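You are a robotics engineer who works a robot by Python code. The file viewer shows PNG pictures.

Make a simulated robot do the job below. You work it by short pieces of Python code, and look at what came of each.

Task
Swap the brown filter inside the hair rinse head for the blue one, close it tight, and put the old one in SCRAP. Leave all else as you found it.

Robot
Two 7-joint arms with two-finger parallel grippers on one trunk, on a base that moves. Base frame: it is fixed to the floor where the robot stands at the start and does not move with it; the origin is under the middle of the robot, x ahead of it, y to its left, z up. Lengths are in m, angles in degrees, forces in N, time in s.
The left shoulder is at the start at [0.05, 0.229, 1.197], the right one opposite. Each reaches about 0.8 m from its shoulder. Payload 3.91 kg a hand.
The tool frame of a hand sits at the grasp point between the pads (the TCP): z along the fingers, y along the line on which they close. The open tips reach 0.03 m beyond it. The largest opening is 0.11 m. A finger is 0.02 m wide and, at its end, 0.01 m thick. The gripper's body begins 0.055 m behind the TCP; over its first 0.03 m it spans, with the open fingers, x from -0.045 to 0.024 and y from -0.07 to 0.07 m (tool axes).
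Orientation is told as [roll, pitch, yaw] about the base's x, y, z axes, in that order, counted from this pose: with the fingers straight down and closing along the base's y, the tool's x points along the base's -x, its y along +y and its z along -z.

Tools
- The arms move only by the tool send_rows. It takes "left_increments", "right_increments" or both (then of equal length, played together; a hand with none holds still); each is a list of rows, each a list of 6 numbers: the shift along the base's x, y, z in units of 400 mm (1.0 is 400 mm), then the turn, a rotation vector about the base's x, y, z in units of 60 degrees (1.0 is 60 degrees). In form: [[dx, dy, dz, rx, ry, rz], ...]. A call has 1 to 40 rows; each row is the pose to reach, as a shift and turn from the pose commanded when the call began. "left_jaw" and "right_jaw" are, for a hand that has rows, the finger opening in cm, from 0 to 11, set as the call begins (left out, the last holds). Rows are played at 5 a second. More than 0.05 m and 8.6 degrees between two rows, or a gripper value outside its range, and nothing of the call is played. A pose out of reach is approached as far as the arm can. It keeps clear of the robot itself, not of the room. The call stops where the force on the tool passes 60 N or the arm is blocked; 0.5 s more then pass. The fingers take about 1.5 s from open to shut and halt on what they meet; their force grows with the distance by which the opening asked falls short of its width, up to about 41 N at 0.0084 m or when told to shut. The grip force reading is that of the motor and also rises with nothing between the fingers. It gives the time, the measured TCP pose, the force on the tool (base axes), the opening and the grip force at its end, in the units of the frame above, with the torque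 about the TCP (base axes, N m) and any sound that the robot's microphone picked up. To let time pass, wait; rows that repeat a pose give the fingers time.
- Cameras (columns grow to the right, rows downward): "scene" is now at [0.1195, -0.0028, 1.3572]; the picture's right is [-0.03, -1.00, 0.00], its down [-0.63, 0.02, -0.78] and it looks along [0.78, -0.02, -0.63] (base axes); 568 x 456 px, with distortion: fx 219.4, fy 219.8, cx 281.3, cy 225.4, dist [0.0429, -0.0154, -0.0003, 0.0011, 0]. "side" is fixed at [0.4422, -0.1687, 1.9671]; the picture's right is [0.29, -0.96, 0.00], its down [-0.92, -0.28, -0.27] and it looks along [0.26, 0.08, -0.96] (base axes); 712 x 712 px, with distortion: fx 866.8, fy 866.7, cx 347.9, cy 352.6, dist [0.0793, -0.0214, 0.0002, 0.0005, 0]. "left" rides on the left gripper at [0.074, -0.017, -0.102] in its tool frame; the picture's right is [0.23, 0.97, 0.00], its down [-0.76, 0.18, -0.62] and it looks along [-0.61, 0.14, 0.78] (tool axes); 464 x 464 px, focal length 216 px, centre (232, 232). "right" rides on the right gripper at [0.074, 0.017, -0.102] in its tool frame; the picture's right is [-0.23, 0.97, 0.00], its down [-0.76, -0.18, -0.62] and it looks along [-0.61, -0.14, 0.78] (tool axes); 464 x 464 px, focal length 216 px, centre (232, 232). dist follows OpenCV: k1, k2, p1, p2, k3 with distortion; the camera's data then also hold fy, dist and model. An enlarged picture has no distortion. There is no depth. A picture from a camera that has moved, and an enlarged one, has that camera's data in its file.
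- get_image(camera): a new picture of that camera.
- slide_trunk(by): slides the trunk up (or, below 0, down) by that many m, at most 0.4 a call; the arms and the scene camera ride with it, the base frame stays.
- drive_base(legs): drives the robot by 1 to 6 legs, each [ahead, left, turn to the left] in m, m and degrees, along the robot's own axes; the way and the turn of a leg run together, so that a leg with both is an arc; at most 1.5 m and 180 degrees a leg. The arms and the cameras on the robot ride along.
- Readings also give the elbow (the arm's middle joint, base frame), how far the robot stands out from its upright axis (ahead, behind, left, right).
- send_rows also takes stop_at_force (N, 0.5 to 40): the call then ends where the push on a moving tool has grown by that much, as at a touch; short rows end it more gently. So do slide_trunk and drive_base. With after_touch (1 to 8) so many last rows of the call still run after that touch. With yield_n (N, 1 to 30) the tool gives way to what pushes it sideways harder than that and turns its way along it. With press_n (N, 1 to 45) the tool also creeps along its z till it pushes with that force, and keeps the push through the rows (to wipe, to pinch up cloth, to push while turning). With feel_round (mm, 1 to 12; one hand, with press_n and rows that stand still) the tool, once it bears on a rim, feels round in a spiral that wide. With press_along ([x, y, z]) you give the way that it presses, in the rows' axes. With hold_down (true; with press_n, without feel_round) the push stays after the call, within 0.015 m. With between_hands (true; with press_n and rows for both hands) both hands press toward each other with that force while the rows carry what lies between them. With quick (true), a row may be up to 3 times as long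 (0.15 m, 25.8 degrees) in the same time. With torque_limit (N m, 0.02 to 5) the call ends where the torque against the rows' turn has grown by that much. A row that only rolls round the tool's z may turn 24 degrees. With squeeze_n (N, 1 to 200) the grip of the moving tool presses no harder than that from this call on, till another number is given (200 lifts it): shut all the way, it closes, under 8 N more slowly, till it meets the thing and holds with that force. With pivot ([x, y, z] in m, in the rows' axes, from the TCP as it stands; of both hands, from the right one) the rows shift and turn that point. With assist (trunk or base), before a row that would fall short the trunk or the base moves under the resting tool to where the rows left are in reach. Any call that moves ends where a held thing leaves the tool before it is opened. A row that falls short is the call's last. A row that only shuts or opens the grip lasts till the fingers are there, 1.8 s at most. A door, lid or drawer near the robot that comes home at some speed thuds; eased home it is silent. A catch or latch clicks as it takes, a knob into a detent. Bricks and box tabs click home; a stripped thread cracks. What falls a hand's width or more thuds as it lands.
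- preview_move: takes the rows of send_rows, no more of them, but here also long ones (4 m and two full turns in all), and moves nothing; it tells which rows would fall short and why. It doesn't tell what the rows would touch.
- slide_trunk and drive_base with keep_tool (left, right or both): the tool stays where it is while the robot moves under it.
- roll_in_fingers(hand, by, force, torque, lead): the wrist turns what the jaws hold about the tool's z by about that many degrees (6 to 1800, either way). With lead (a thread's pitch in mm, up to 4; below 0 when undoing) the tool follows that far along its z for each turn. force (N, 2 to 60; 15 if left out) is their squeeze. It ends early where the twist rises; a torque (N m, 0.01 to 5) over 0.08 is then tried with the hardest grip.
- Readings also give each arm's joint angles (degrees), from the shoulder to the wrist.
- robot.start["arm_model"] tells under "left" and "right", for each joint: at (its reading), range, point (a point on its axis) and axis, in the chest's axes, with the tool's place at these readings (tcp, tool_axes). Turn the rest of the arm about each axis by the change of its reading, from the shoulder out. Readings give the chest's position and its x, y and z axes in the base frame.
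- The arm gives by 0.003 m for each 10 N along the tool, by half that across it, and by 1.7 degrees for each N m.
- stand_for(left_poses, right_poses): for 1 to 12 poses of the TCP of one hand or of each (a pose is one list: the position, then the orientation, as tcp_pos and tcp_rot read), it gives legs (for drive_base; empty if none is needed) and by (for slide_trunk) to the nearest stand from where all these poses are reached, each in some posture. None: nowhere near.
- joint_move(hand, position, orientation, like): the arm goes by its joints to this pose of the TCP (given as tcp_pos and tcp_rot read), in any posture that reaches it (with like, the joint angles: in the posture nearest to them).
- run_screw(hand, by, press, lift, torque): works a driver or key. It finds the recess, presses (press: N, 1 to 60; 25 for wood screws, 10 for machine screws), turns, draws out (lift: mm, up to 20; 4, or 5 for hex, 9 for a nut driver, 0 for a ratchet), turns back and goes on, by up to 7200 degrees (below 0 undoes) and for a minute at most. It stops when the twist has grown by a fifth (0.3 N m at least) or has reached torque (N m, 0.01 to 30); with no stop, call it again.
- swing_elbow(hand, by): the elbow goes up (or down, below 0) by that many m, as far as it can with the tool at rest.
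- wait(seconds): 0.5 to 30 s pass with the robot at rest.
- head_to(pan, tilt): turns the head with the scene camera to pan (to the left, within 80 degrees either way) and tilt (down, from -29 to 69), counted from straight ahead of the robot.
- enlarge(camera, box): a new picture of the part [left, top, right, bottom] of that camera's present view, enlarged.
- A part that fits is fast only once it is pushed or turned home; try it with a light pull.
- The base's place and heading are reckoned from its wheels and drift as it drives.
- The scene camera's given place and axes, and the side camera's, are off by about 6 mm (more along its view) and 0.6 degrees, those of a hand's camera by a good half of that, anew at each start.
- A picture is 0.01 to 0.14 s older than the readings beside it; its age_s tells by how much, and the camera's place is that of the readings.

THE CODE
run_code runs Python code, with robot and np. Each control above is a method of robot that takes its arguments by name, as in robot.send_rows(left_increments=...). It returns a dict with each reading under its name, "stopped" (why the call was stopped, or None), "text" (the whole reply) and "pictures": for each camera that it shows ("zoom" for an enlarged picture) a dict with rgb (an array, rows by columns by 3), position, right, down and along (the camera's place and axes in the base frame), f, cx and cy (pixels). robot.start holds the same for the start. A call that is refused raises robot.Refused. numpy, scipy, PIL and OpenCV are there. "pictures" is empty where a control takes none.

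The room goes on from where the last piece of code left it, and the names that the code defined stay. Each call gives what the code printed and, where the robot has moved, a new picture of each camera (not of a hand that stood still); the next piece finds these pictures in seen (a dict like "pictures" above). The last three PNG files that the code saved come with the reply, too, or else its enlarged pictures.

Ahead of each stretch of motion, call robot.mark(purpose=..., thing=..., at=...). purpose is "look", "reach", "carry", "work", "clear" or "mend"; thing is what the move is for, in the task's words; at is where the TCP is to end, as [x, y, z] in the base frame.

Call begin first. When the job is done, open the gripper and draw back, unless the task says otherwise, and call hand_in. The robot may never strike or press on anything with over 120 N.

Request:
begin()

```text
The code runs in /workdir/runs/start0.
clock: 0.0
left_tcp_pos: [0.4715, 0.1396, 1.1455]
left_tcp_rot: [0.0, -0.1, 0.0]
left_force: [0.2, -0.7, 0.0]
left_moment: [-0.01, -0.02, 0.02]
left_finger_gap: 0.1099
left_gripper_force: 0.0
left_joint angles: [101.3, 33.2, -80.5, 92.0, -79.7, 105.1, -119.1]
left_elbow: [0.3161, 0.3837, 1.2543]
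right_tcp_pos: [0.3174, -0.1527, 1.1972]
right_tcp_rot: [0.1, 0.1, 0.0]
right_force: [-0.5, 0.3, 0.2]
right_moment: [0.03, -0.03, 0.01]
right_finger_gap: 0.11
right_gripper_force: 0.1
right_joint angles: [100.4, 41.2, -61.4, 120.8, -63.0, 115.2, -92.3]
right_elbow: [0.2897, -0.4244, 1.2502]
trunk travel left (down, up): [-0.417, 0.086]
robot x, y, heading: [0.0039, -0.0004, 0.1]
stands out: [0.518, 0.295, 0.448, 0.489]
chest position: [-0.0001, 0.0007, 1.1976]
chest axes: [[1.0, 0.0, 0.0], [0.0, 1.0, 0.0], [0.0, 0.0, 1.0]]
head pan, tilt: [-1.8, 39.0]
at 0 s; pictures: scene, right, left, side
```

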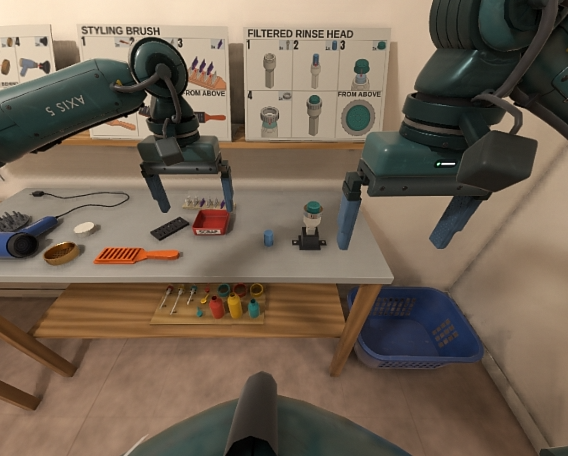

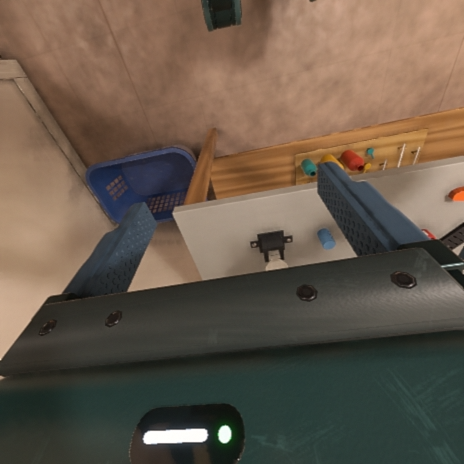

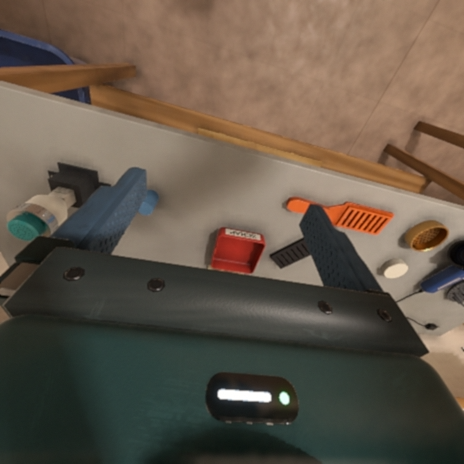

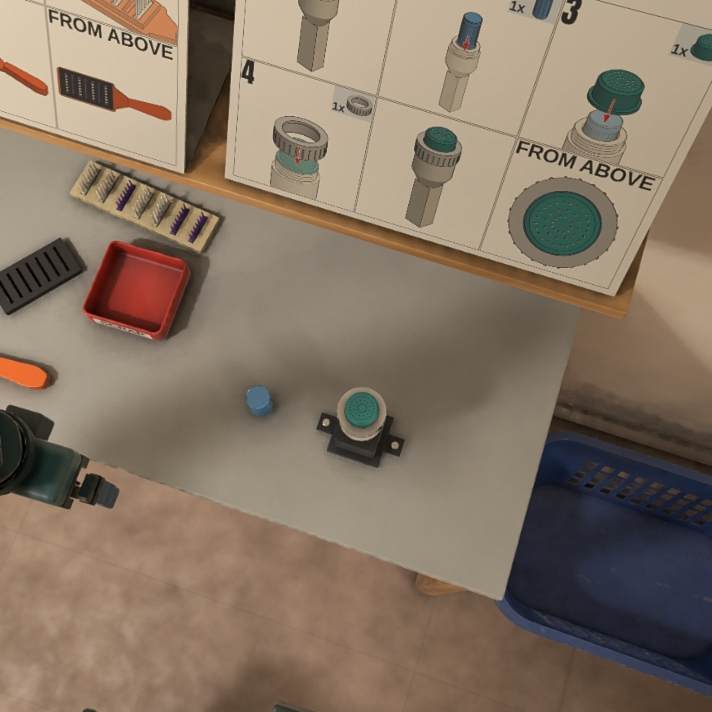

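```python
from PIL import Image
import cv2, json
print(robot.start.keys())
print(robot.start['arm_model'])
def save(p,name):
    Image.fromarray(np.asarray(p['rgb']).astype('uint8')).save(name)
z=robot.enlarge(camera='scene',box=[238,20,398,145]); p=z['pictures']['zoom']; save(p,'a.png'); print({k:v for k,v in p.items() if k!='rgb'}, p['rgb'].shape)
z=robot.enlarge(camera='scene',box=[255,185,335,265]); zs1=z['pictures']['zoom']; save(zs1,'b.png')
z=robot.enlarge(camera='side',box=[300,365,420,485]); zd1=z['pictures']['zoom']; save(zd1,'c.png')
```

```text
dict_keys(['stopped', 'text', 'clock', 'left_tcp_pos', 'left_tcp_rot', 'left_force', 'left_moment', 'left_finger_gap', 'left_gripper_force', 'left_joint angles', 'left_elbow', 'right_tcp_pos', 'right_tcp_rot', 'right_force', 'right_moment', 'right_finger_gap', 'right_gripper_force', 'right_joint angles', 'right_elbow', 'trunk travel left (down, up)', 'robot x, y, heading', 'stands out', 'chest position', 'chest axes', 'head pan, tilt', 'pictures', 'arm_model'])
{'left': {'at': [101.32, 33.23, -80.55, 91.97, -79.66, 105.14, -119.07], 'range': [[-66.0, 170.0], [-23.0, 147.0], [-147.0, 147.0], [2.0, 144.0], [-164.0, 164.0], [-115.0, 115.0], [-172.0, 172.0]], 'point': [[0.05, 0.1646, 0.0], [0.05, 0.229, 0.0], [0.1263, 0.28, 0.0153], [0.3142, 0.3824, 0.0563], [0.376, 0.3118, 0.0848], [0.4717, 0.1397, 0.1381], [0.4717, 0.1397, 0.0831]], 'axis': [[0.0, -1.0, 0.0], [-0.1963, 0.0, 0.9805], [-0.8202, -0.5479, -0.1642], [0.2819, -0.1373, -0.9496], [-0.4692, 0.8435, -0.2613], [0.8739, 0.4861, 0.0], [-0.0001, 0.0001, 1.0]], 'slides': [False, False, False, False, False, False, False], 'tcp': [0.4718, 0.1397, -0.0519], 'tool_axes': [[-1.0, -0.0002, -0.0001], [-0.0002, 1.0, -0.0001], [0.0001, -0.0001, -1.0]]}, 'right': {'at': [100.42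, 41.22, -61.38, 120.79, -62.96, 115.16, -92.25], 'range': [[-66.0, 170.0], [-23.0, 147.0], [-147.0, 147.0], [2.0, 144.0], [-164.0, 164.0], [-115.0, 115.0], [-172.0, 172.0]], 'point': [[0.05, -0.1646, 0.0], [0.05, -0.229, 0.0], [0.1188, -0.2903, 0.0126], [0.289, -0.4201, 0.0537], [0.31, -0.3378, 0.1027], [0.3173, -0.1533, 0.1894], [0.3173, -0.1533, 0.1344]], 'axis': [[0.0, -1.0, 0.0], [0.1808, 0.0, -0.9835], [0.7397, -0.659, 0.136], [-0.4692, -0.3603, 0.8062], [0.0357, 0.9045, 0.425], [-0.9992, 0.0394, 0.0], [0.0, -0.0002, -1.0]], 'slides': [False, False, False, False, False, False, False], 'tcp': [0.3173, -0.1533, -0.0006], 'tool_axes': [[-1.0, 0.0001, 0.0], [0.0001, 1.0, -0.0002], [0.0, -0.0002, -1.0]]}}
{'position': array([ 0.1195, -0.0028,  1.3572]), 'right': array([-0.0305, -0.9995,  0.    ]), 'down': array([-0.6291,  0.0192, -0.7771]), 'along': array([ 0.7768, -0.0237, -0.6294]), 'f': 789.7, 'cx': 154.8, 'cy': 728.1, 'age_s': 0.097} (453, 568, 3)
at 0 s; pictures: a.png, b.png, c.png
```

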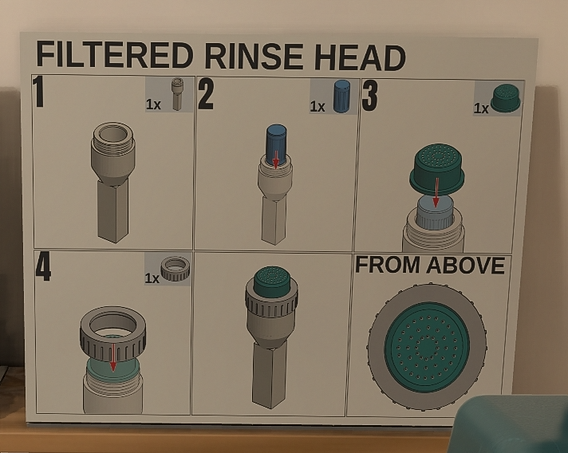

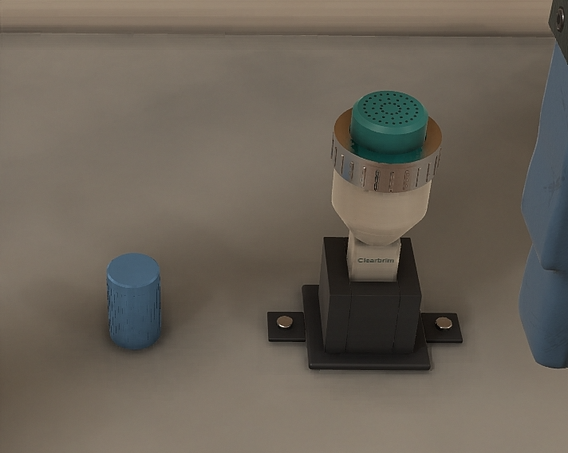

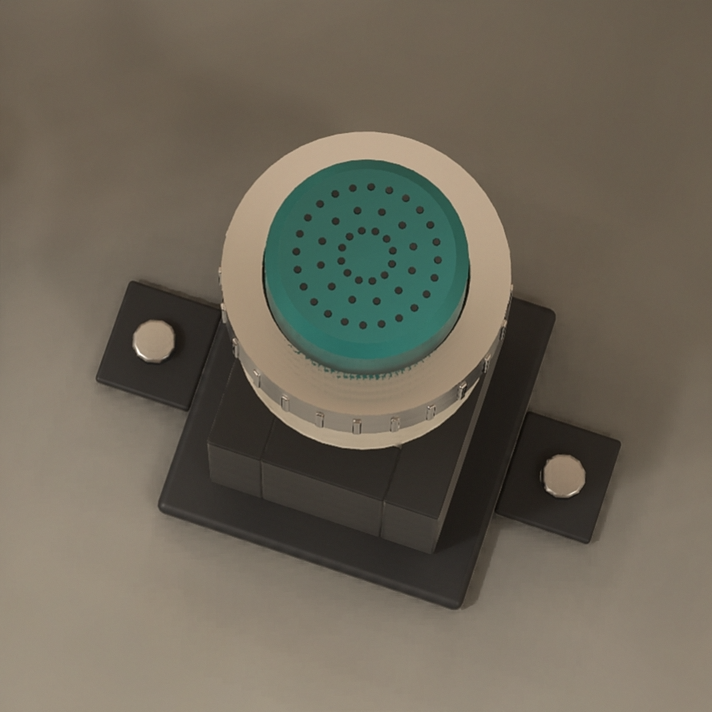

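```python
def zoom(cam,box,name=None):
    p=robot.enlarge(camera=cam,box=box)['pictures']['zoom']
    if name: save(p,name)
    return p
a=zoom('side',[420,0,712,180],'a.png')
b=zoom('side',[240,60,480,250],'b.png')
zd2=zoom('side',[200,340,320,460],'c.png')
for p in (zs1,zd1,zd2): print({k:v for k,v in p.items() if k!='rgb'}, p['rgb'].shape)
for k,p in robot.start['pictures'].items(): print(k,{k:v for k,v in p.items() if k!='rgb'})
```

```text
{'position': array([ 0.1195, -0.0028,  1.3572]), 'right': array([-0.0305, -0.9995,  0.    ]), 'down': array([-0.6291,  0.0192, -0.7771]), 'along': array([ 0.7768, -0.0237, -0.6294]), 'f': 1247.6, 'cx': 206.4, 'cy': 228.8, 'age_s': 0.097} (453, 568, 3)
{'position': array([ 0.4422, -0.1687,  1.9671]), 'right': array([ 0.2867, -0.958 ,  0.    ]), 'down': array([-0.9216, -0.2758, -0.2732]), 'along': array([ 0.2617,  0.0783, -0.962 ]), 'f': 5148.1, 'cx': 284.1, 'cy': -73.3, 'age_s': 0.094} (712, 712, 3)
{'position': array([ 0.4422, -0.1687,  1.9671]), 'right': array([ 0.2867, -0.958 ,  0.    ]), 'down': array([-0.9216, -0.2758, -0.2732]), 'along': array([ 0.2617,  0.0783, -0.962 ]), 'f': 5148.1, 'cx': 877.2, 'cy': 74.5, 'age_s': 0.094} (712, 712, 3)
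scene {'position': array([ 0.1195, -0.0028,  1.3572]), 'right': array([-0.0305, -0.9995,  0.    ]), 'down': array([-0.6291,  0.0192, -0.7771]), 'along': array([ 0.7768, -0.0237, -0.6294]), 'f': 219.4, 'cx': 281.3, 'cy': 225.4, 'fy': 219.8, 'dist': array([ 0.0429, -0.0154, -0.0003,  0.0011,  0.    ]), 'model': 'radial', 'age_s': 0.097}
right {'position': array([ 0.2444, -0.1365,  1.2978]), 'right': array([ 2.283e-01,  9.736e-01, -7.000e-04]), 'down': array([ 0.7612, -0.178 ,  0.6237]), 'along': array([ 0.607 , -0.1429, -0.7817]), 'f': 216.5, 'cx': 232.0, 'cy': 232.0, 'age_s': 0.107}
left {'position': array([0.3968, 0.1221, 1.2468]), 'right': array([-2.273e-01,  9.738e-01, -2.000e-04]), 'down': array([0.7619, 0.1779, 0.6227]), 'along': array([ 0.6065,  0.1415, -0.7824]), 'f': 216.5, 'cx': 232.0, 'cy': 232.0, 'age_s': 0.105}
side {'position': array([ 0.4422, -0.1687,  1.9671]), 'right': array([ 0.2867, -0.958 ,  0.    ]), 'down': array([-0.9216, -0.2758, -0.2732]), 'along': array([ 0.2617,  0.0783, -0.962 ]), 'f': 866.8, 'cx': 347.9, 'cy': 352.6, 'fy': 866.7, 'dist': array([ 0.0793, -0.0214,  0.0002,  0.0005,  0.    ]), 'model': 'radial', 'age_s': 0.094}
at 0 s; pictures: a.png, b.png, c.png
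```

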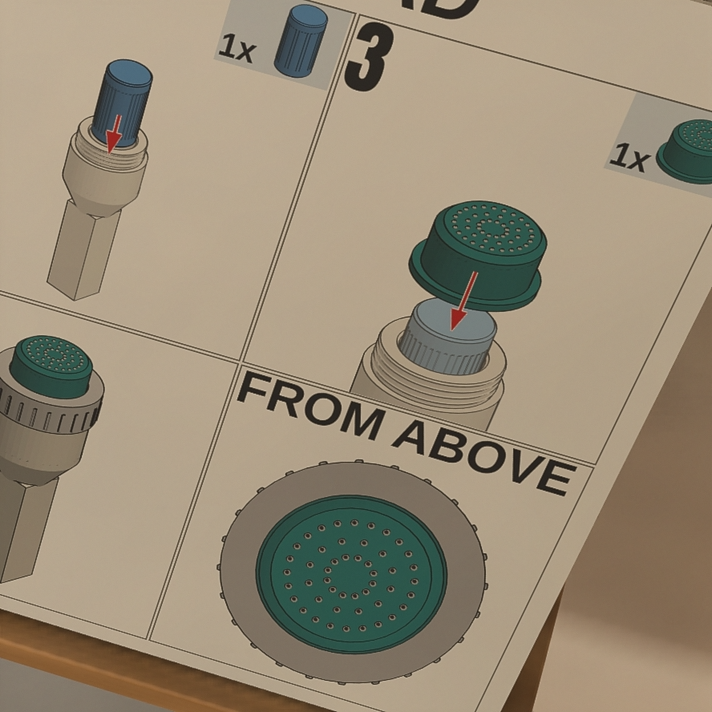

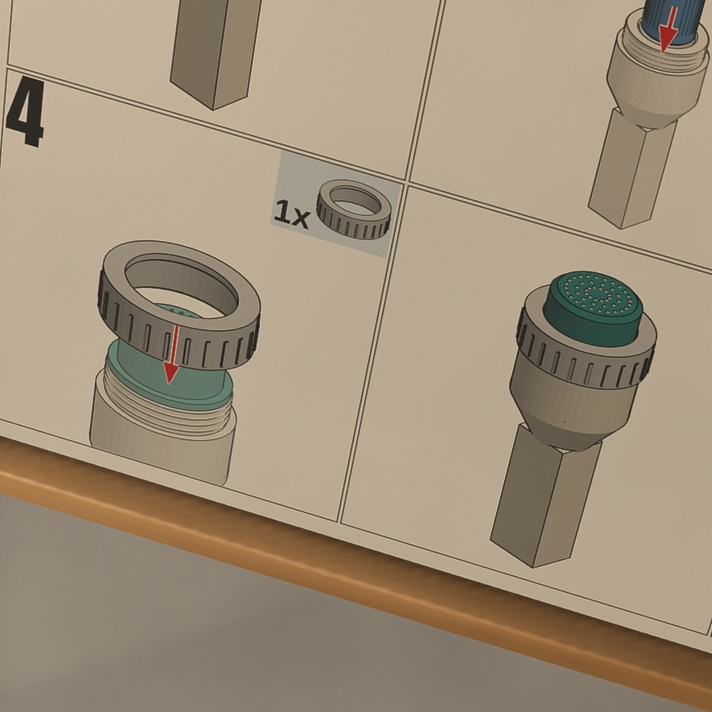

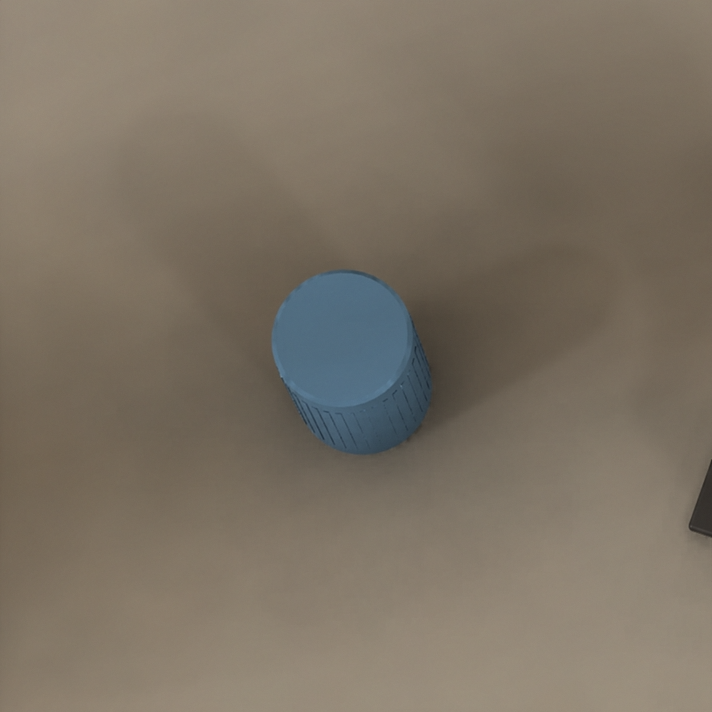

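```python
def ray(p,u,v):
    fy=p.get('fy',p['f'])
    if 'dist' in p:
        K=np.array([[p['f'],0,p['cx']],[0,fy,p['cy']],[0,0,1]])
        x,y=cv2.undistortPoints(np.array([[[u,v]]],float),K,np.array(p['dist']))[0,0]
    else:
        x=(u-p['cx'])/p['f']; y=(v-p['cy'])/fy
    d=np.array(p['along'])+x*np.array(p['right'])+y*np.array(p['down'])
    return np.array(p['position']),d/np.linalg.norm(d)
def tri(*obs):
    A=np.zeros((3,3));b=np.zeros(3);R=[ray(*o) for o in obs]
    for o,d in R:
        M=np.eye(3)-np.outer(d,d);A+=M;b+=M@o
    x=np.linalg.solve(A,b)
    return x.round(4),[round(float(np.linalg.norm(np.cross(x-o,d))),4) for o,d in R]
def onz(p,u,v,z):
    o,d=ray(p,u,v);return (o+d*(z-o[2])/d[2]).round(4)
def proj(p,X):
    X=np.atleast_2d(X)-np.array(p['position'])
    c=np.stack([X@np.array(p['right']),X@np.array(p['down']),X@np.array(p['along'])],1)
    fy=p.get('fy',p['f'])
    if 'dist' in p:
        K=np.array([[p['f'],0,p['cx']],[0,fy,p['cy']],[0,0,1]])
        return cv2.projectPoints(c,np.zeros(3),np.zeros(3),K,np.array(p['dist']))[0][:,0]
    return np.stack([p['cx']+p['f']*c[:,0]/c[:,2],p['cy']+fy*c[:,1]/c[:,2]],1)
print('cap',tri((zs1,390,108),(zd1,367,256)))
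print('blue',tri((zs1,133.5,269),(zd2,342,338)))
print('scrL',tri((zs1,285,321),(zd1,153,341)))
print('scrR',tri((zs1,444,322),(zd1,564,475)))
print('plateFL',tri((zs1,307,366),(zd1,159,508)))
print('plateFR',tri((zs1,431,367),(zd1,461,606)))
S=robot.start['pictures']
print('corner',tri((S['scene'],394,279),(S['side'],502,599)))
zl=zoom('left',[0,140,120,260],'a.png')
zr=zoom('right',[235,195,345,305],'b.png')
zb=zoom('scene',[170,180,250,260],'c.png')
```

```text
cap (array([ 0.6478, -0.1184,  1.0042]), [0.0061, 0.0061])
blue (array([0.6446, 0.0159, 0.9023]), [0.0059, 0.0059])
scrL (array([ 0.6471, -0.0713,  0.8574]), [0.0068, 0.0068])
scrR (array([ 0.6458, -0.1652,  0.8547]), [0.0075, 0.0075])
plateFL (array([ 0.6132, -0.0821,  0.8539]), [0.0078, 0.0078])
plateFR (array([ 0.6122, -0.1518,  0.8519]), [0.0072, 0.0072])
corner (array([ 0.5039, -0.3448,  0.8372]), [0.0082, 0.0082])
at 0 s; pictures: a.png, b.png, c.png
```

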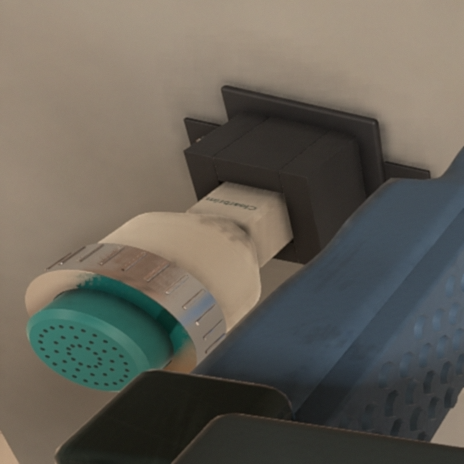

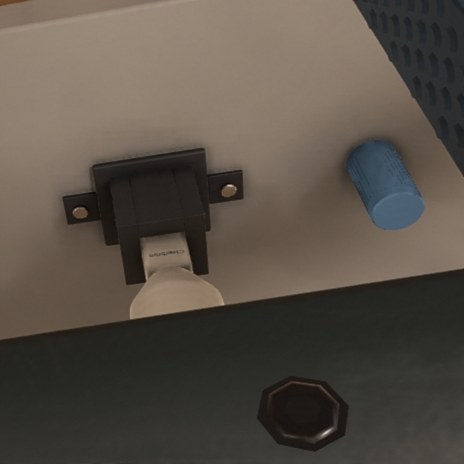

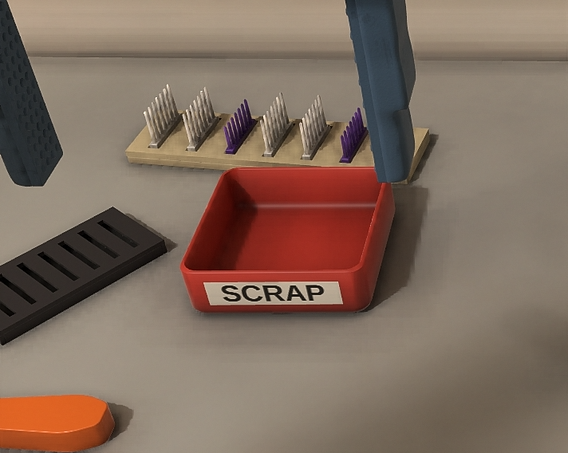

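```python
print('cap',tri((zs1,390,108),(zd1,367,256),(zl,83,357)))
print('blue',tri((zs1,133.5,269),(zd2,342,338),(zr,398,211)))
print('scrL',tri((zs1,285,321),(zd1,153,341),(zr,229,191)))
print('scrR',tri((zs1,444,322),(zd1,564,475),(zr,80,213)))
print('wheel',onz(S['right'],224,28,0.08),onz(S['right'],224,28,0.0))
print('edge',onz(S['scene'],394,279,0.85),onz(S['scene'],100,278,0.85))
print('bin',tri((zb,186,269),(S['side'],85,309)),tri((zb,362,269),(S['side'],164,332)),tri((zb,229,169),(S['side'],113,241)))
print('shelf',tri((S['scene'],264,324),(S['right'],294,154)))
print('leg',onz(S['scene'],334,377,0))
for l,r in [([[0.648,-0.118,1.0,0,0,0],[0.648,-0.118,1.08,0,0,0],[0.645,0.016,0.92,0,0,0],[0.72,0.2,0.93,0,0,0]],[[0.648,-0.118,0.995,0,0,0],[0.648,-0.118,1.06,0,0,0]])]:
    print(robot.stand_for(left_poses=l,right_poses=r)['text'])
zoom('right',[160,0,340,100],'a.png');
```

```text
cap (array([ 0.646 , -0.119 ,  1.0089]), [0.0074, 0.0055, 0.003])
blue (array([0.645 , 0.0154, 0.9024]), [0.0064, 0.0055, 0.0011])
scrL (array([ 0.6475, -0.0722,  0.8578]), [0.0075, 0.0061, 0.0019])
scrR (array([ 0.646 , -0.1665,  0.8557]), [0.0087, 0.0064, 0.003])
wheel [ 0.1388 -0.1464  0.08  ] [ 0.1319 -0.1471  0.    ]
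edge [ 0.4983 -0.3293  0.85  ] [0.5281 0.4912 0.85  ]
bin (array([0.6933, 0.2689, 0.8895]), [0.0048, 0.0048]) (array([0.6946, 0.1645, 0.8852]), [0.0074, 0.0074]) (array([0.7929, 0.2681, 0.8912]), [0.0053, 0.0053])
shelf (array([0.6248, 0.0568, 0.3545]), [0.0086, 0.0086])
leg [ 0.5226 -0.2916  0.    ]
legs: [[0.225, -0.075, 0.0]]
by: 0.0
at 0 s; pictures: scene, side, a.png
```

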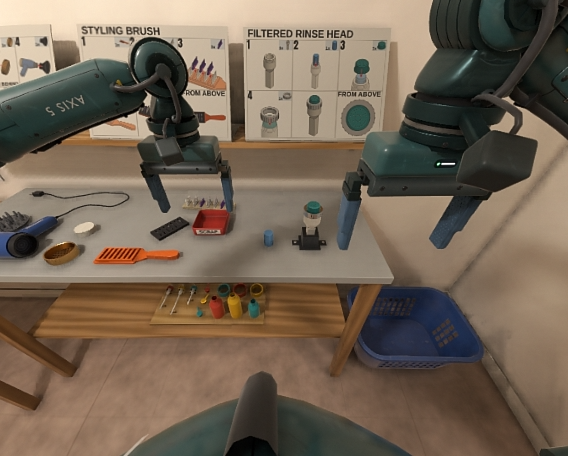

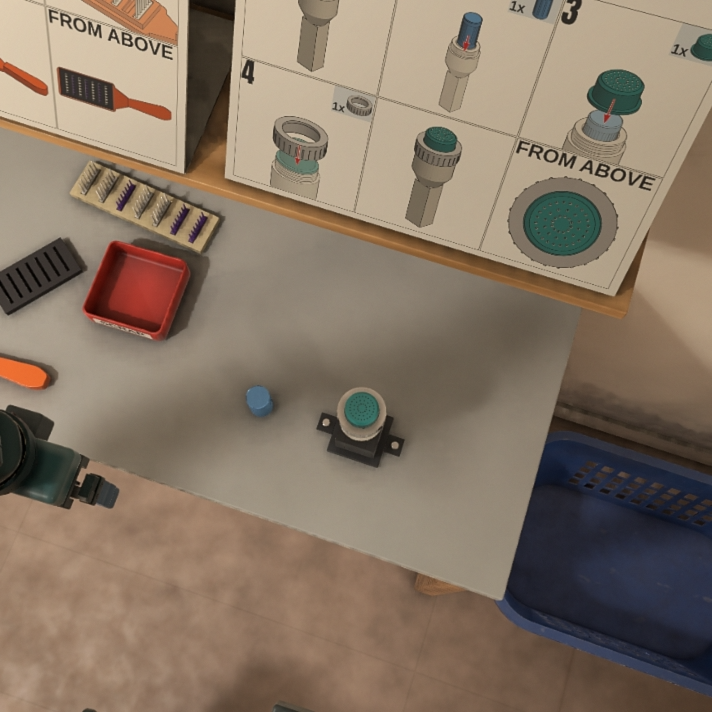

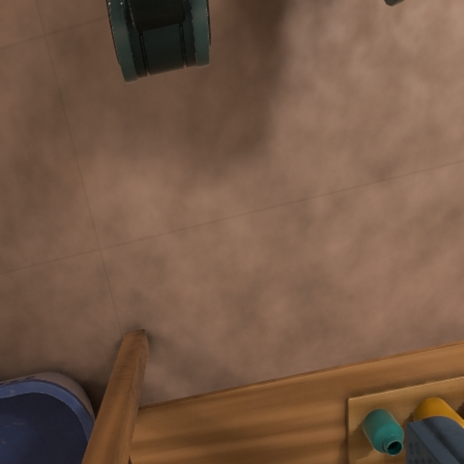

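```python
print('board BL',tri((S['scene'],244,139),(S['side'],226,178)))
print('board2 BR',tri((S['scene'],231,140),(S['side'],185,171)))
za=zoom('scene',[180,110,300,200],'a.png')
zc=zoom('side',[60,130,280,350],'b.png')
```

```text
board BL (array([0.8156, 0.084 , 1.1346]), [0.0067, 0.0067])
board2 BR (array([0.8107, 0.1255, 1.134 ]), [0.0042, 0.0042])
at 0 s; pictures: a.png, b.png
```

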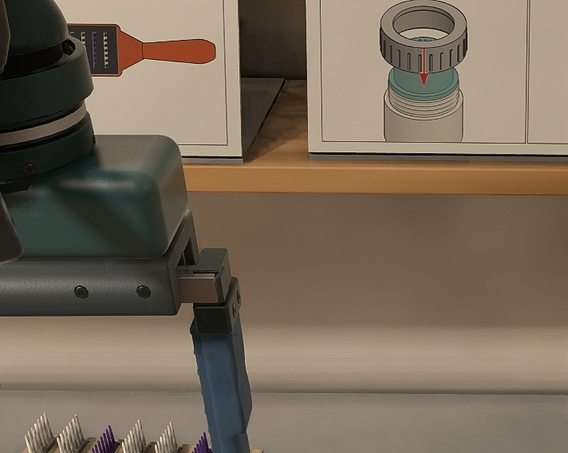

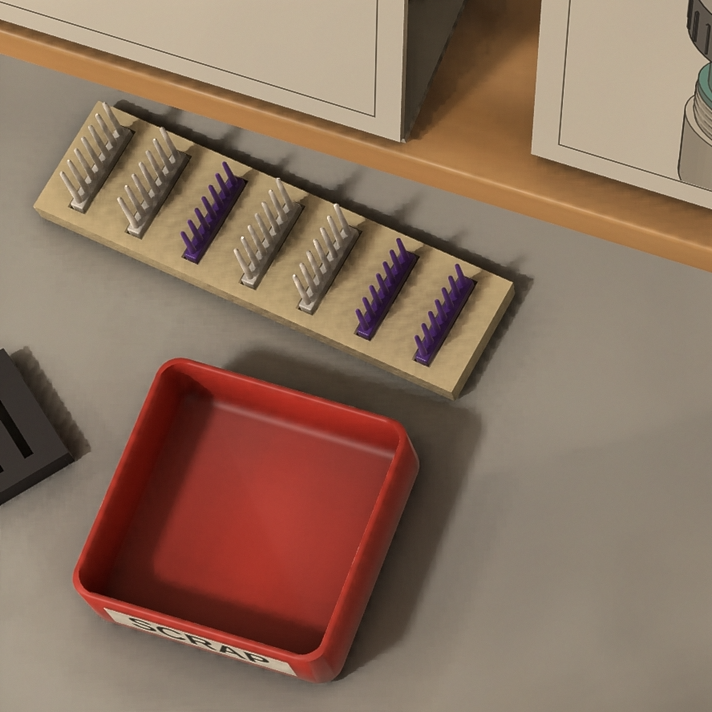

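```python
# keep sharp pictures from the first stand for later measuring
Z0={}
Z0['sc_rf']=zoom('scene',[320,160,480,280])
Z0['sc_lf']=zoom('scene',[130,140,250,230])
Z0['l_blue']=zoom('left',[110,160,190,240])
Z0['l_bin']=zoom('left',[195,210,275,290])
Z0['sd_lf']=zoom('side',[0,400,130,530])
robot.mark(purpose='reach',thing='hair rinse head',at=[0.648,-0.118,1.0])
r=robot.drive_base(legs=[[0.215,-0.07,0]])
print(r['text'])
```

```text
clock: 2.0
left_tcp_pos: [0.6864, 0.0695, 1.144]
left_tcp_rot: [0.0, -0.1, 0.0]
left_force: [0.1, -0.4, 0.3]
left_moment: [0.0, -0.01, -0.06]
left_finger_gap: 0.1099
left_gripper_force: 0.1
left_joint angles: [101.3, 33.2, -80.6, 92.0, -79.7, 105.1, -119.1]
left_elbow: [0.5258, 0.3096, 1.2527]
right_tcp_pos: [0.5311, -0.2235, 1.1961]
right_tcp_rot: [0.1, 0.1, 0.0]
right_force: [0.6, -0.6, 0.3]
right_moment: [0.0, -0.02, -0.03]
right_finger_gap: 0.11
right_gripper_force: 0.0
right_joint angles: [100.4, 41.2, -61.4, 120.8, -63.0, 115.2, -92.3]
right_elbow: [0.5035, -0.4901, 1.2523]
trunk travel left (down, up): [-0.417, 0.086]
robot x, y, heading: [0.2147, -0.0691, -0.2]
stands out: [0.519, 0.295, 0.448, 0.49]
chest position: [0.2143, -0.0712, 1.1966]
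chest axes: [[1.0, 0.0006, -0.0005], [-0.0006, 1.0, 0.0001], [0.0005, -0.0001, 1.0]]
head pan, tilt: [-1.8, 39.0]
at 2 s; pictures: scene, right, left, side, 018_zoom.png, 019_zoom.png, 020_zoom.png
```

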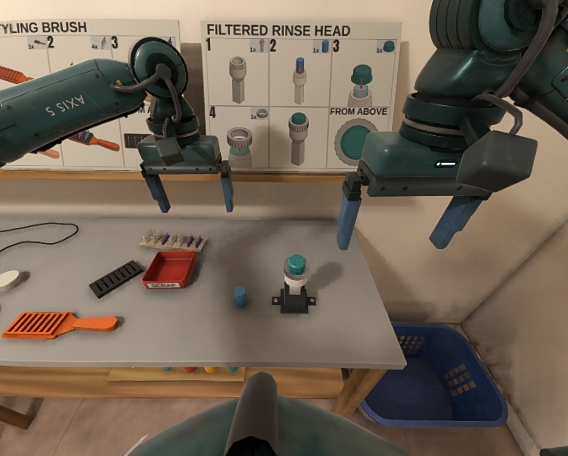

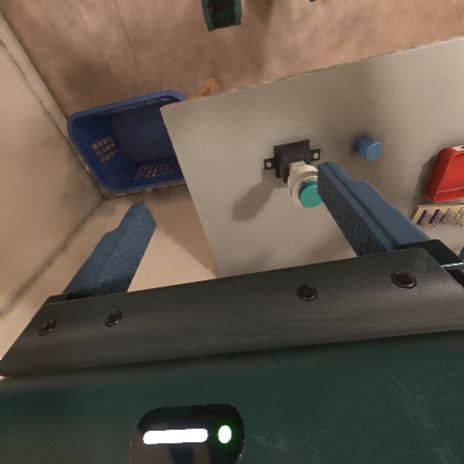

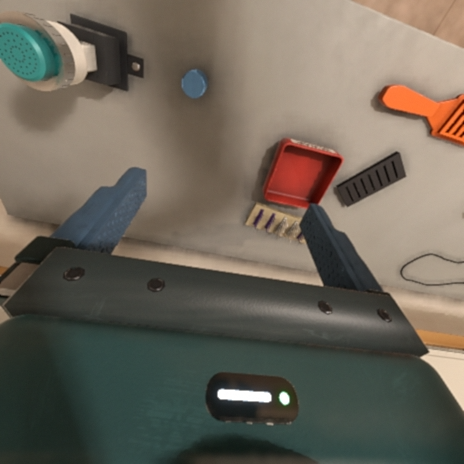

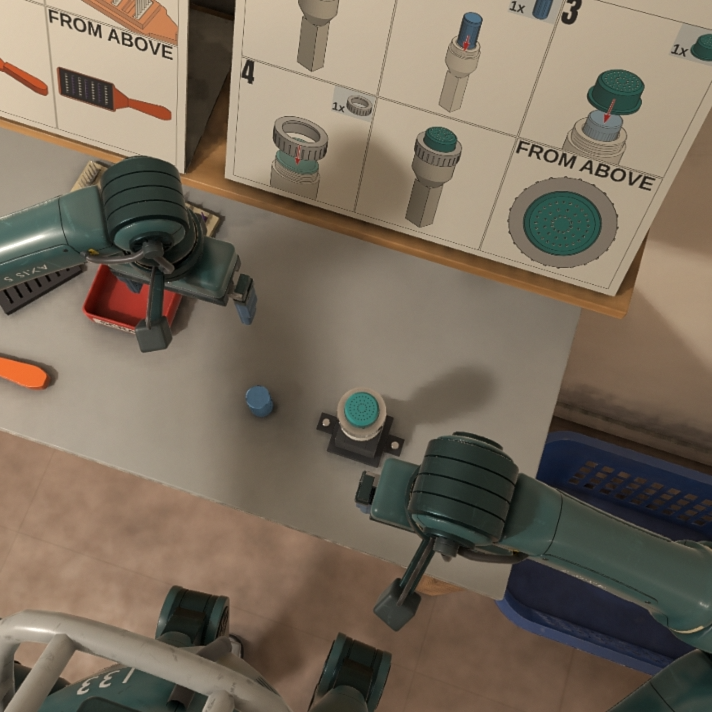

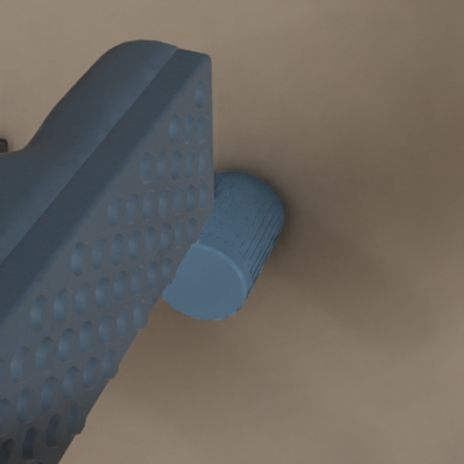

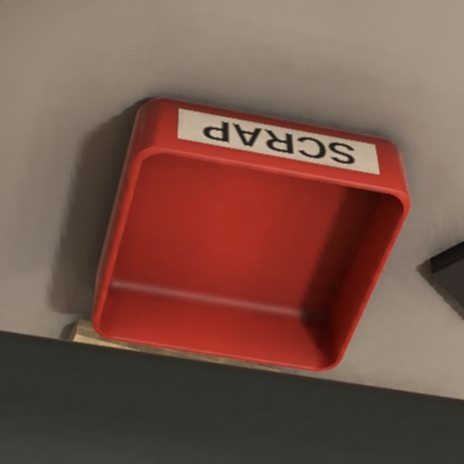

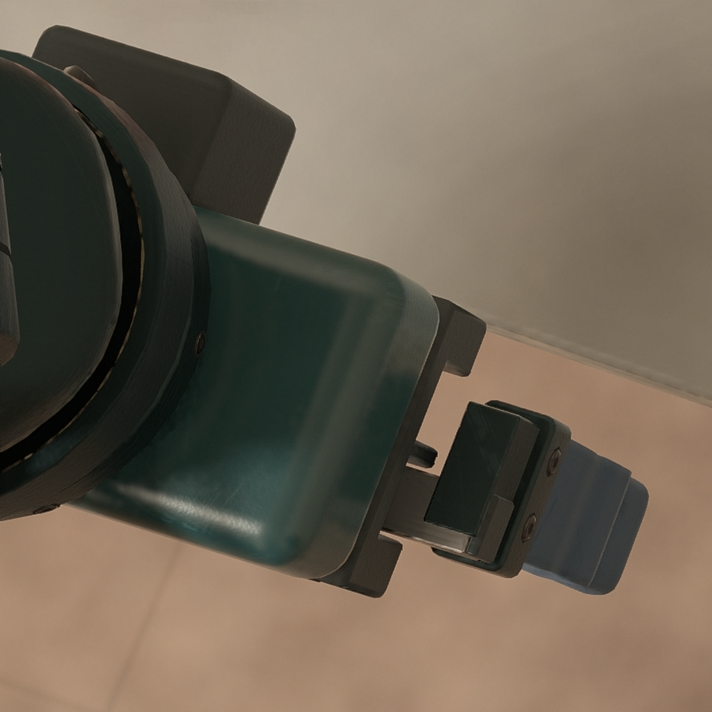

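```python
R1=r; S1=dict(seen)
Z1={}
Z1['sc']=zoom('scene',[220,240,330,325],'a.png')
Z1['r']=zoom('right',[255,110,390,225],'b.png')
Z1['l']=zoom('left',[0,0,150,130],'c.png')
```

```text
at 2 s; pictures: a.png, b.png, c.png
```

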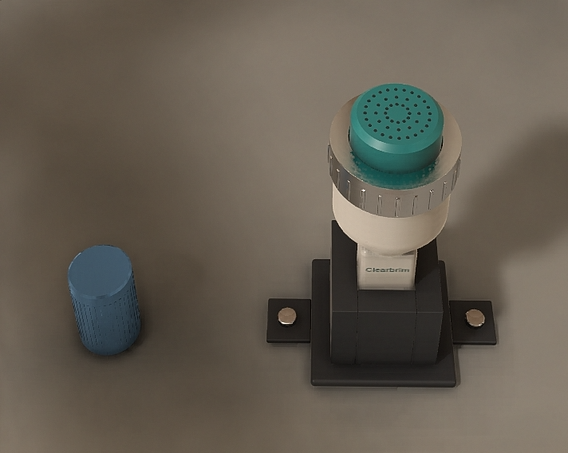

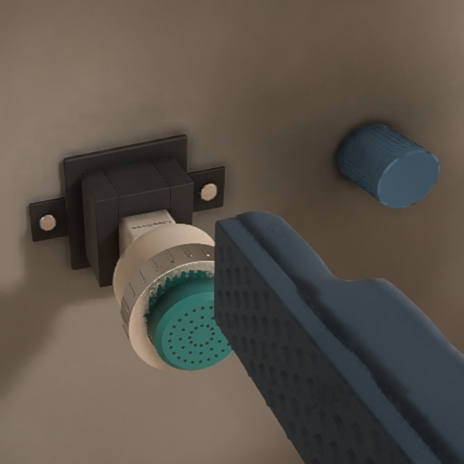

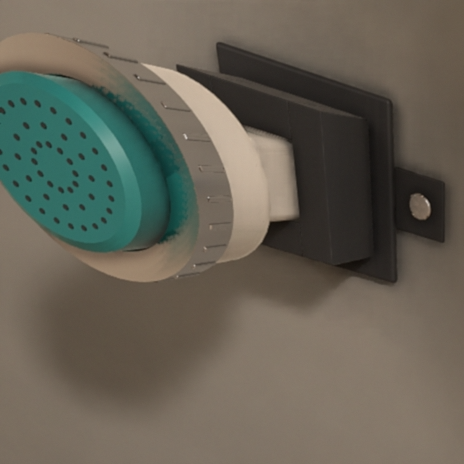

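```python
Z1['l_blue']=zoom('left',[120,40,220,120],'a.png')
Z1['r_f1']=zoom('right',[100,185,180,265],'b.png')
Z1['r_f2']=zoom('right',[295,145,375,225],'c.png')
```

```text
at 2 s; pictures: a.png, b.png, c.png
```

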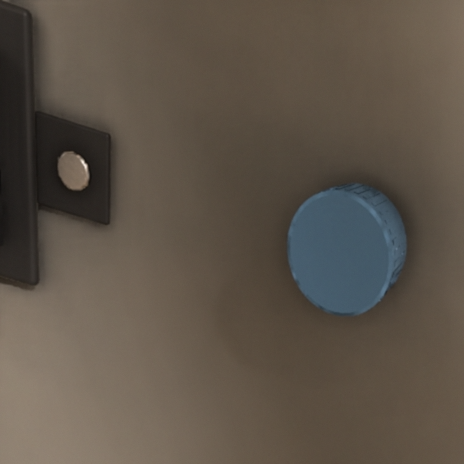

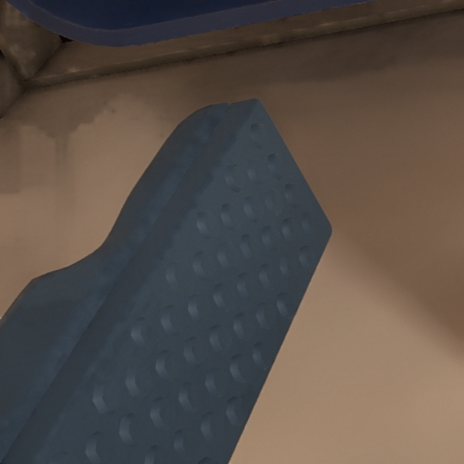

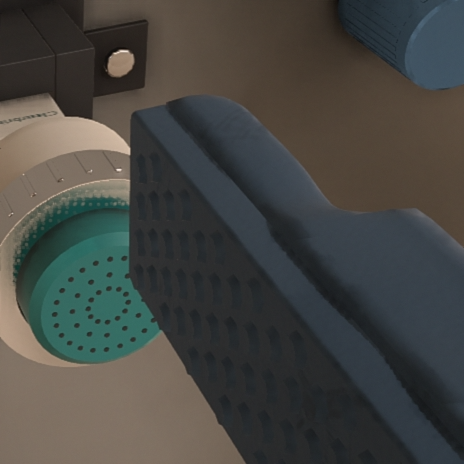

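```python
Z1['l_f1']=zoom('left',[95,150,175,230],'a.png')
Z1['l_f2']=zoom('left',[280,185,360,265],'b.png')
Z1['sc_rf']=zoom('scene',[325,170,485,290],'c.png')
```

```text
at 2 s; pictures: a.png, b.png, c.png
```

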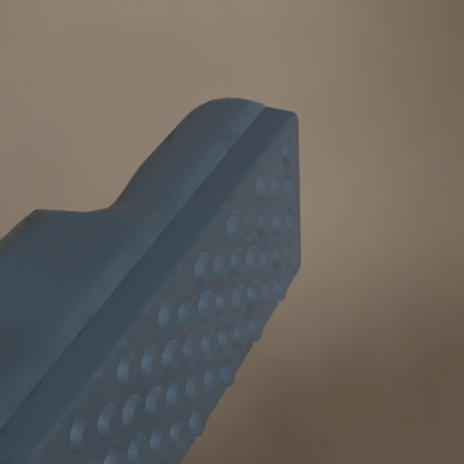

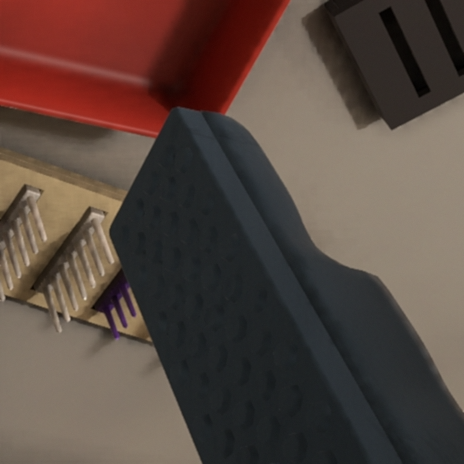

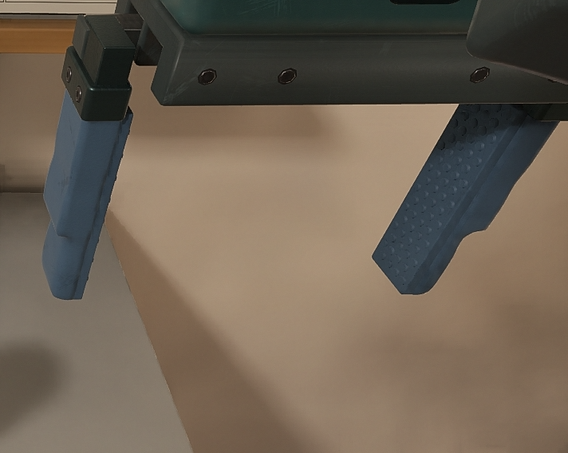

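```python
from scipy.spatial.transform import Rotation as Rot
from scipy.optimize import least_squares
D0=np.diag([-1.,1,-1])
def toolT(r,h):
    return np.array(r[h+'_tcp_pos'],float), Rot.from_euler('xyz',r[h+'_tcp_rot'],degrees=True).as_matrix()@D0
CAMS=['scene','side','left','right']
def corr(p,e):
    M=np.stack([p['right'],p['down'],p['along']],1)
    q=dict(p); q['position']=np.array(p['position'])+M@e[:3]
    M2=M@Rot.from_rotvec(e[3:]).as_matrix()
    q['right'],q['down'],q['along']=M2.T
    return q
OBS=[] # cam, pic, stand, name, u, v, sigma(px in that picture)
def ob(cam,p,st,name,u,v,s=1.5): OBS.append((cam,{k:x for k,x in p.items() if k!='rgb'},st,name,u,v,s))
for n,u,v in [('cap',390,108),('blue',133.5,269),('sL',285,321),('sR',444,322),('pFL',307,365),('pFR',431,366)]: ob('scene',zs1,0,n,u,v)
for n,u,v in [('cap',367,256),('sL',153,341),('sR',564,475),('pFL',159,508),('pFR',461,606)]: ob('side',zd1,1,n,u,v,2)
ob('side',zd2,1,'blue',342,338,2)
ob('left',zl,0,'cap',83,357); ob('left',zl,0,'pFL',378,121,2.5); ob('left',zl,0,'pFR',222,88,2.5)
for n,u,v in [('blue',398,211),('sL',229,191),('sR',80,213),('pFL',205,150),('pFR',93,166)]: ob('right',zr,0,n,u,v)
for n,u,v in [('cap',397.5,113.5),('blue',100,270),('sL',287,315.5),('sR',475.5,317.5),('pFL',311,381),('pFR',456,382)]: ob('scene',Z1['sc'],1,n,u,v)
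for n,u,v in [('cap',201,335),('blue',409,179.5),('sL',209,191.5),('sR',47.5,222.5),('pFL',187,136),('pFR',64,159)]: ob('right',Z1['r'],1,n,u,v)
ob('right',Z1['r_f2'],1,'cap',109,304.5);ob('right',Z1['r_f2'],1,'sL',121,63)
for n,u,v in [('cap',55,167),('sL',420,206.5),('pFL',390,98),('pFR',217,42)]: ob('left',Z1['l'],1,n,u,v,2)
ob('left',Z1['l_blue'],1,'blue',339,252,2);ob('left',Z1['l_blue'],1,'sL',72,171)
# coarse far points
ob('scene',S['scene'],0,'tc',394,279,1);ob('side',S['side'],1,'tc',502,599,1.5);ob('right',S['right'],0,'tc',173,211,1);ob('scene',S1['scene'],1,'tc',406.5,364,1);ob('right',S1['right'],1,'tc',160,107,1)
TOBS=[] # cam,pic,(pos,R),gap,sx,sy,u,v,s
def tob(cam,p,r,h,sx,sy,u,v,s=3): TOBS.append((cam,{k:x for k,x in p.items() if k!='rgb'},toolT(r,h),r[h+'_finger_gap'],sx,sy,u,v,s))
tob('right',Z1['r_f1'],R1,'right',1,-1,259,98);tob('right',Z1['r_f1'],R1,'right',-1,-1,333,230)
tob('right',Z1['r_f2'],R1,'right',1,1,132,112);tob('right',Z1['r_f2'],R1,'right',-1,1,129,277)
tob('left',Z1['l_f1'],R1,'left',1,-1,297,113);tob('left',Z1['l_f1'],R1,'left',-1,-1,300,268)
tob('left',Z1['l_f2'],R1,'left',1,1,175,107);tob('left',Z1['l_f2'],R1,'left',-1,1,109,232)
tob('scene',Z1['sc_rf'],R1,'right',1,-1,402,294,2);tob('scene',Z1['sc_rf'],R1,'right',-1,-1,372,258,2);tob('scene',Z1['sc_rf'],R1,'right',1,1,82,299,2)
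def BA(verbose=True):
    global E,PT,TIP
    names=sorted({o[3] for o in OBS})
    X0=[tri(*[(o[1],o[4],o[5]) for o in OBS if o[3]==n])[0] for n in names]
    x0=np.concatenate([np.zeros(24),np.zeros(6),np.zeros(3),np.ravel(X0)])
    def res(x):
        e={c:x[6*i:6*i+6] for i,c in enumerate(CAMS)}; od=x[24:30]; t=x[30:33]; P=dict(zip(names,x[33:].reshape(-1,3)))
        out=[]
        Ro=Rot.from_rotvec(od[3:]).as_matrix()
        for c,p,st,n,u,v,s in OBS:
            X=P[n] if st==1 else Ro@(P[n]-[0,0,1.2])+[0,0,1.2]+od[:3]
            out+=list((proj(corr(p,e[c]),X)[0]-[u,v])/s)
        for c,p,(o,R),g,sx,sy,u,v,s in TOBS:
            X=o+R@np.array([sx*(0.01+t[0]),sy*(g/2+t[1]),0.03+t[2]])
            out+=list((proj(corr(p,e[c]),X)[0]-[u,v])/s)
        for c in CAMS:
            k=1 if c in('scene','side') else 0.55
            out+=list(e[c]/(k*np.array([.004,.004,.007,.007,.007,.007])))
        out+=list(od/np.array([.003,.003,.0005,.0005,.0005,.004])); out+=list(t/np.array([.002,.0007,.002]))
        return np.array(out)
    s=least_squares(res,x0,x_scale=0.01,loss='soft_l1',f_scale=2)
    x=s.x; C=np.sqrt(np.diag(np.linalg.inv(s.jac.T@s.jac)))
    E={c:x[6*i:6*i+6] for i,c in enumerate(CAMS)}; PT=dict(zip(names,x[33:].reshape(-1,3))); TIP=x[30:33]
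    if verbose:
        for i,c in enumerate(CAMS): print(c,(E[c][:3]*1e3).round(1),np.degrees(E[c][3:]).round(2),'+-',(C[6*i:6*i+3]*1e3).round(1))
        print('odo',(x[24:27]*1e3).round(1),np.degrees(x[27:30]).round(2),'tip',(TIP*1e3).round(1))
        for i,n in enumerate(names): print(n,PT[n].round(4),(C[33+3*i:36+3*i]*1e3).round(1))
        rr=res(x); k=2*len(OBS)
        print('rms',np.sqrt(np.mean(rr[:k]**2)).round(2),[(o[0],o[3],rr[2*i:2*i+2].round(1).tolist()) for i,o in enumerate(OBS) if np.abs(rr[2*i:2*i+2]).max()>1.5])
        print('tips',rr[k:k+2*len(TOBS)].round(1))
BA()
```

```text
scene [ 3.2 -4.7 -6.5] [-0.34  0.46 -0.18] +- [1.5 1.5 1.5]
side [1.6 0.4 2.2] [ 0.21 -0.06  0.25] +- [2.8 2.8 3.8]
left [0.8 1.1 0.7] [0.07 0.1  0.37] +- [0.5 1.  1.6]
right [ 1.7 -2.9  7. ] [-0.3  -0.04  0.17] +- [0.5 1.  1.6]
odo [-0.6  1.5  0.1] [ 0.   -0.    0.08] tip [-0.3  0.8 -1.1]
blue [0.6478 0.011  0.9016] [1.1 0.7 2.6]
cap [ 0.6487 -0.1237  1.0071] [1.  0.5 2. ]
pFL [ 0.615  -0.0881  0.8551] [1.1 0.7 2.7]
pFR [ 0.613  -0.1571  0.8543] [1.2 0.8 2.7]
sL [ 0.6497 -0.0767  0.8573] [1.2 0.7 2.7]
sR [ 0.6464 -0.1709  0.8568] [1.3 0.8 2.9]
tc [ 0.5011 -0.3482  0.8439] [1.7 2.1 4.8]
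rms 0.44 [('scene', 'pFL', [1.7, 0.3])]
tips [ 0.2 -0.5  0.1 -0.8 -0.   0.4  0.1  0.2  0.   0.1 -0.2 -0.1 -0.1  0.2
  0.1  0.2  0.2  0.1 -0.1 -0.9  0.4  0.5]
at 2 s; pictures: none, as the robot has not moved
```

```python
def circ(c,r,n=72):
    t=np.linspace(0,2*np.pi,n); return np.stack([c[0]+r*np.cos(t),c[1]+r*np.sin(t),np.full(n,c[2])],1)
def overlay(cam,p,cs,name,k=2,crop=None):
    im=cv2.resize(np.ascontiguousarray(p['rgb']).astype('uint8'),None,fx=k,fy=k,interpolation=cv2.INTER_CUBIC)
    q=corr(p,E[cam]); cols=[(255,0,0),(0,255,0),(255,255,0),(255,0,255),(0,255,255),(255,255,255)]
    for i,c in enumerate(cs):
        pts=(proj(q,c)+0.5)*k-0.5
        for a in pts: cv2.circle(im,(int(round(a[0])),int(round(a[1]))),1,cols[i%6],-1)
    if crop: im=im[crop[1]*k:crop[3]*k,crop[0]*k:crop[2]*k]
    Image.fromarray(im).save(name)
H=np.array([0.6486,-0.1237])
cs=[circ([*H,1.0071],0.0172),circ([*H,0.990],0.028),circ([*H,0.976],0.028),circ([*H,0.990],0.0192),circ([*PT['blue'][:2],0.9005],0.0148),circ([*PT['blue'][:2],0.852],0.0148)]
overlay('scene',Z1['sc'],cs,'a.png'); overlay('scene',zs1,cs,'b.png'); overlay('left',Z1['l'],cs,'c.png')
```

```text
at 2 s; pictures: a.png, b.png, c.png
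```

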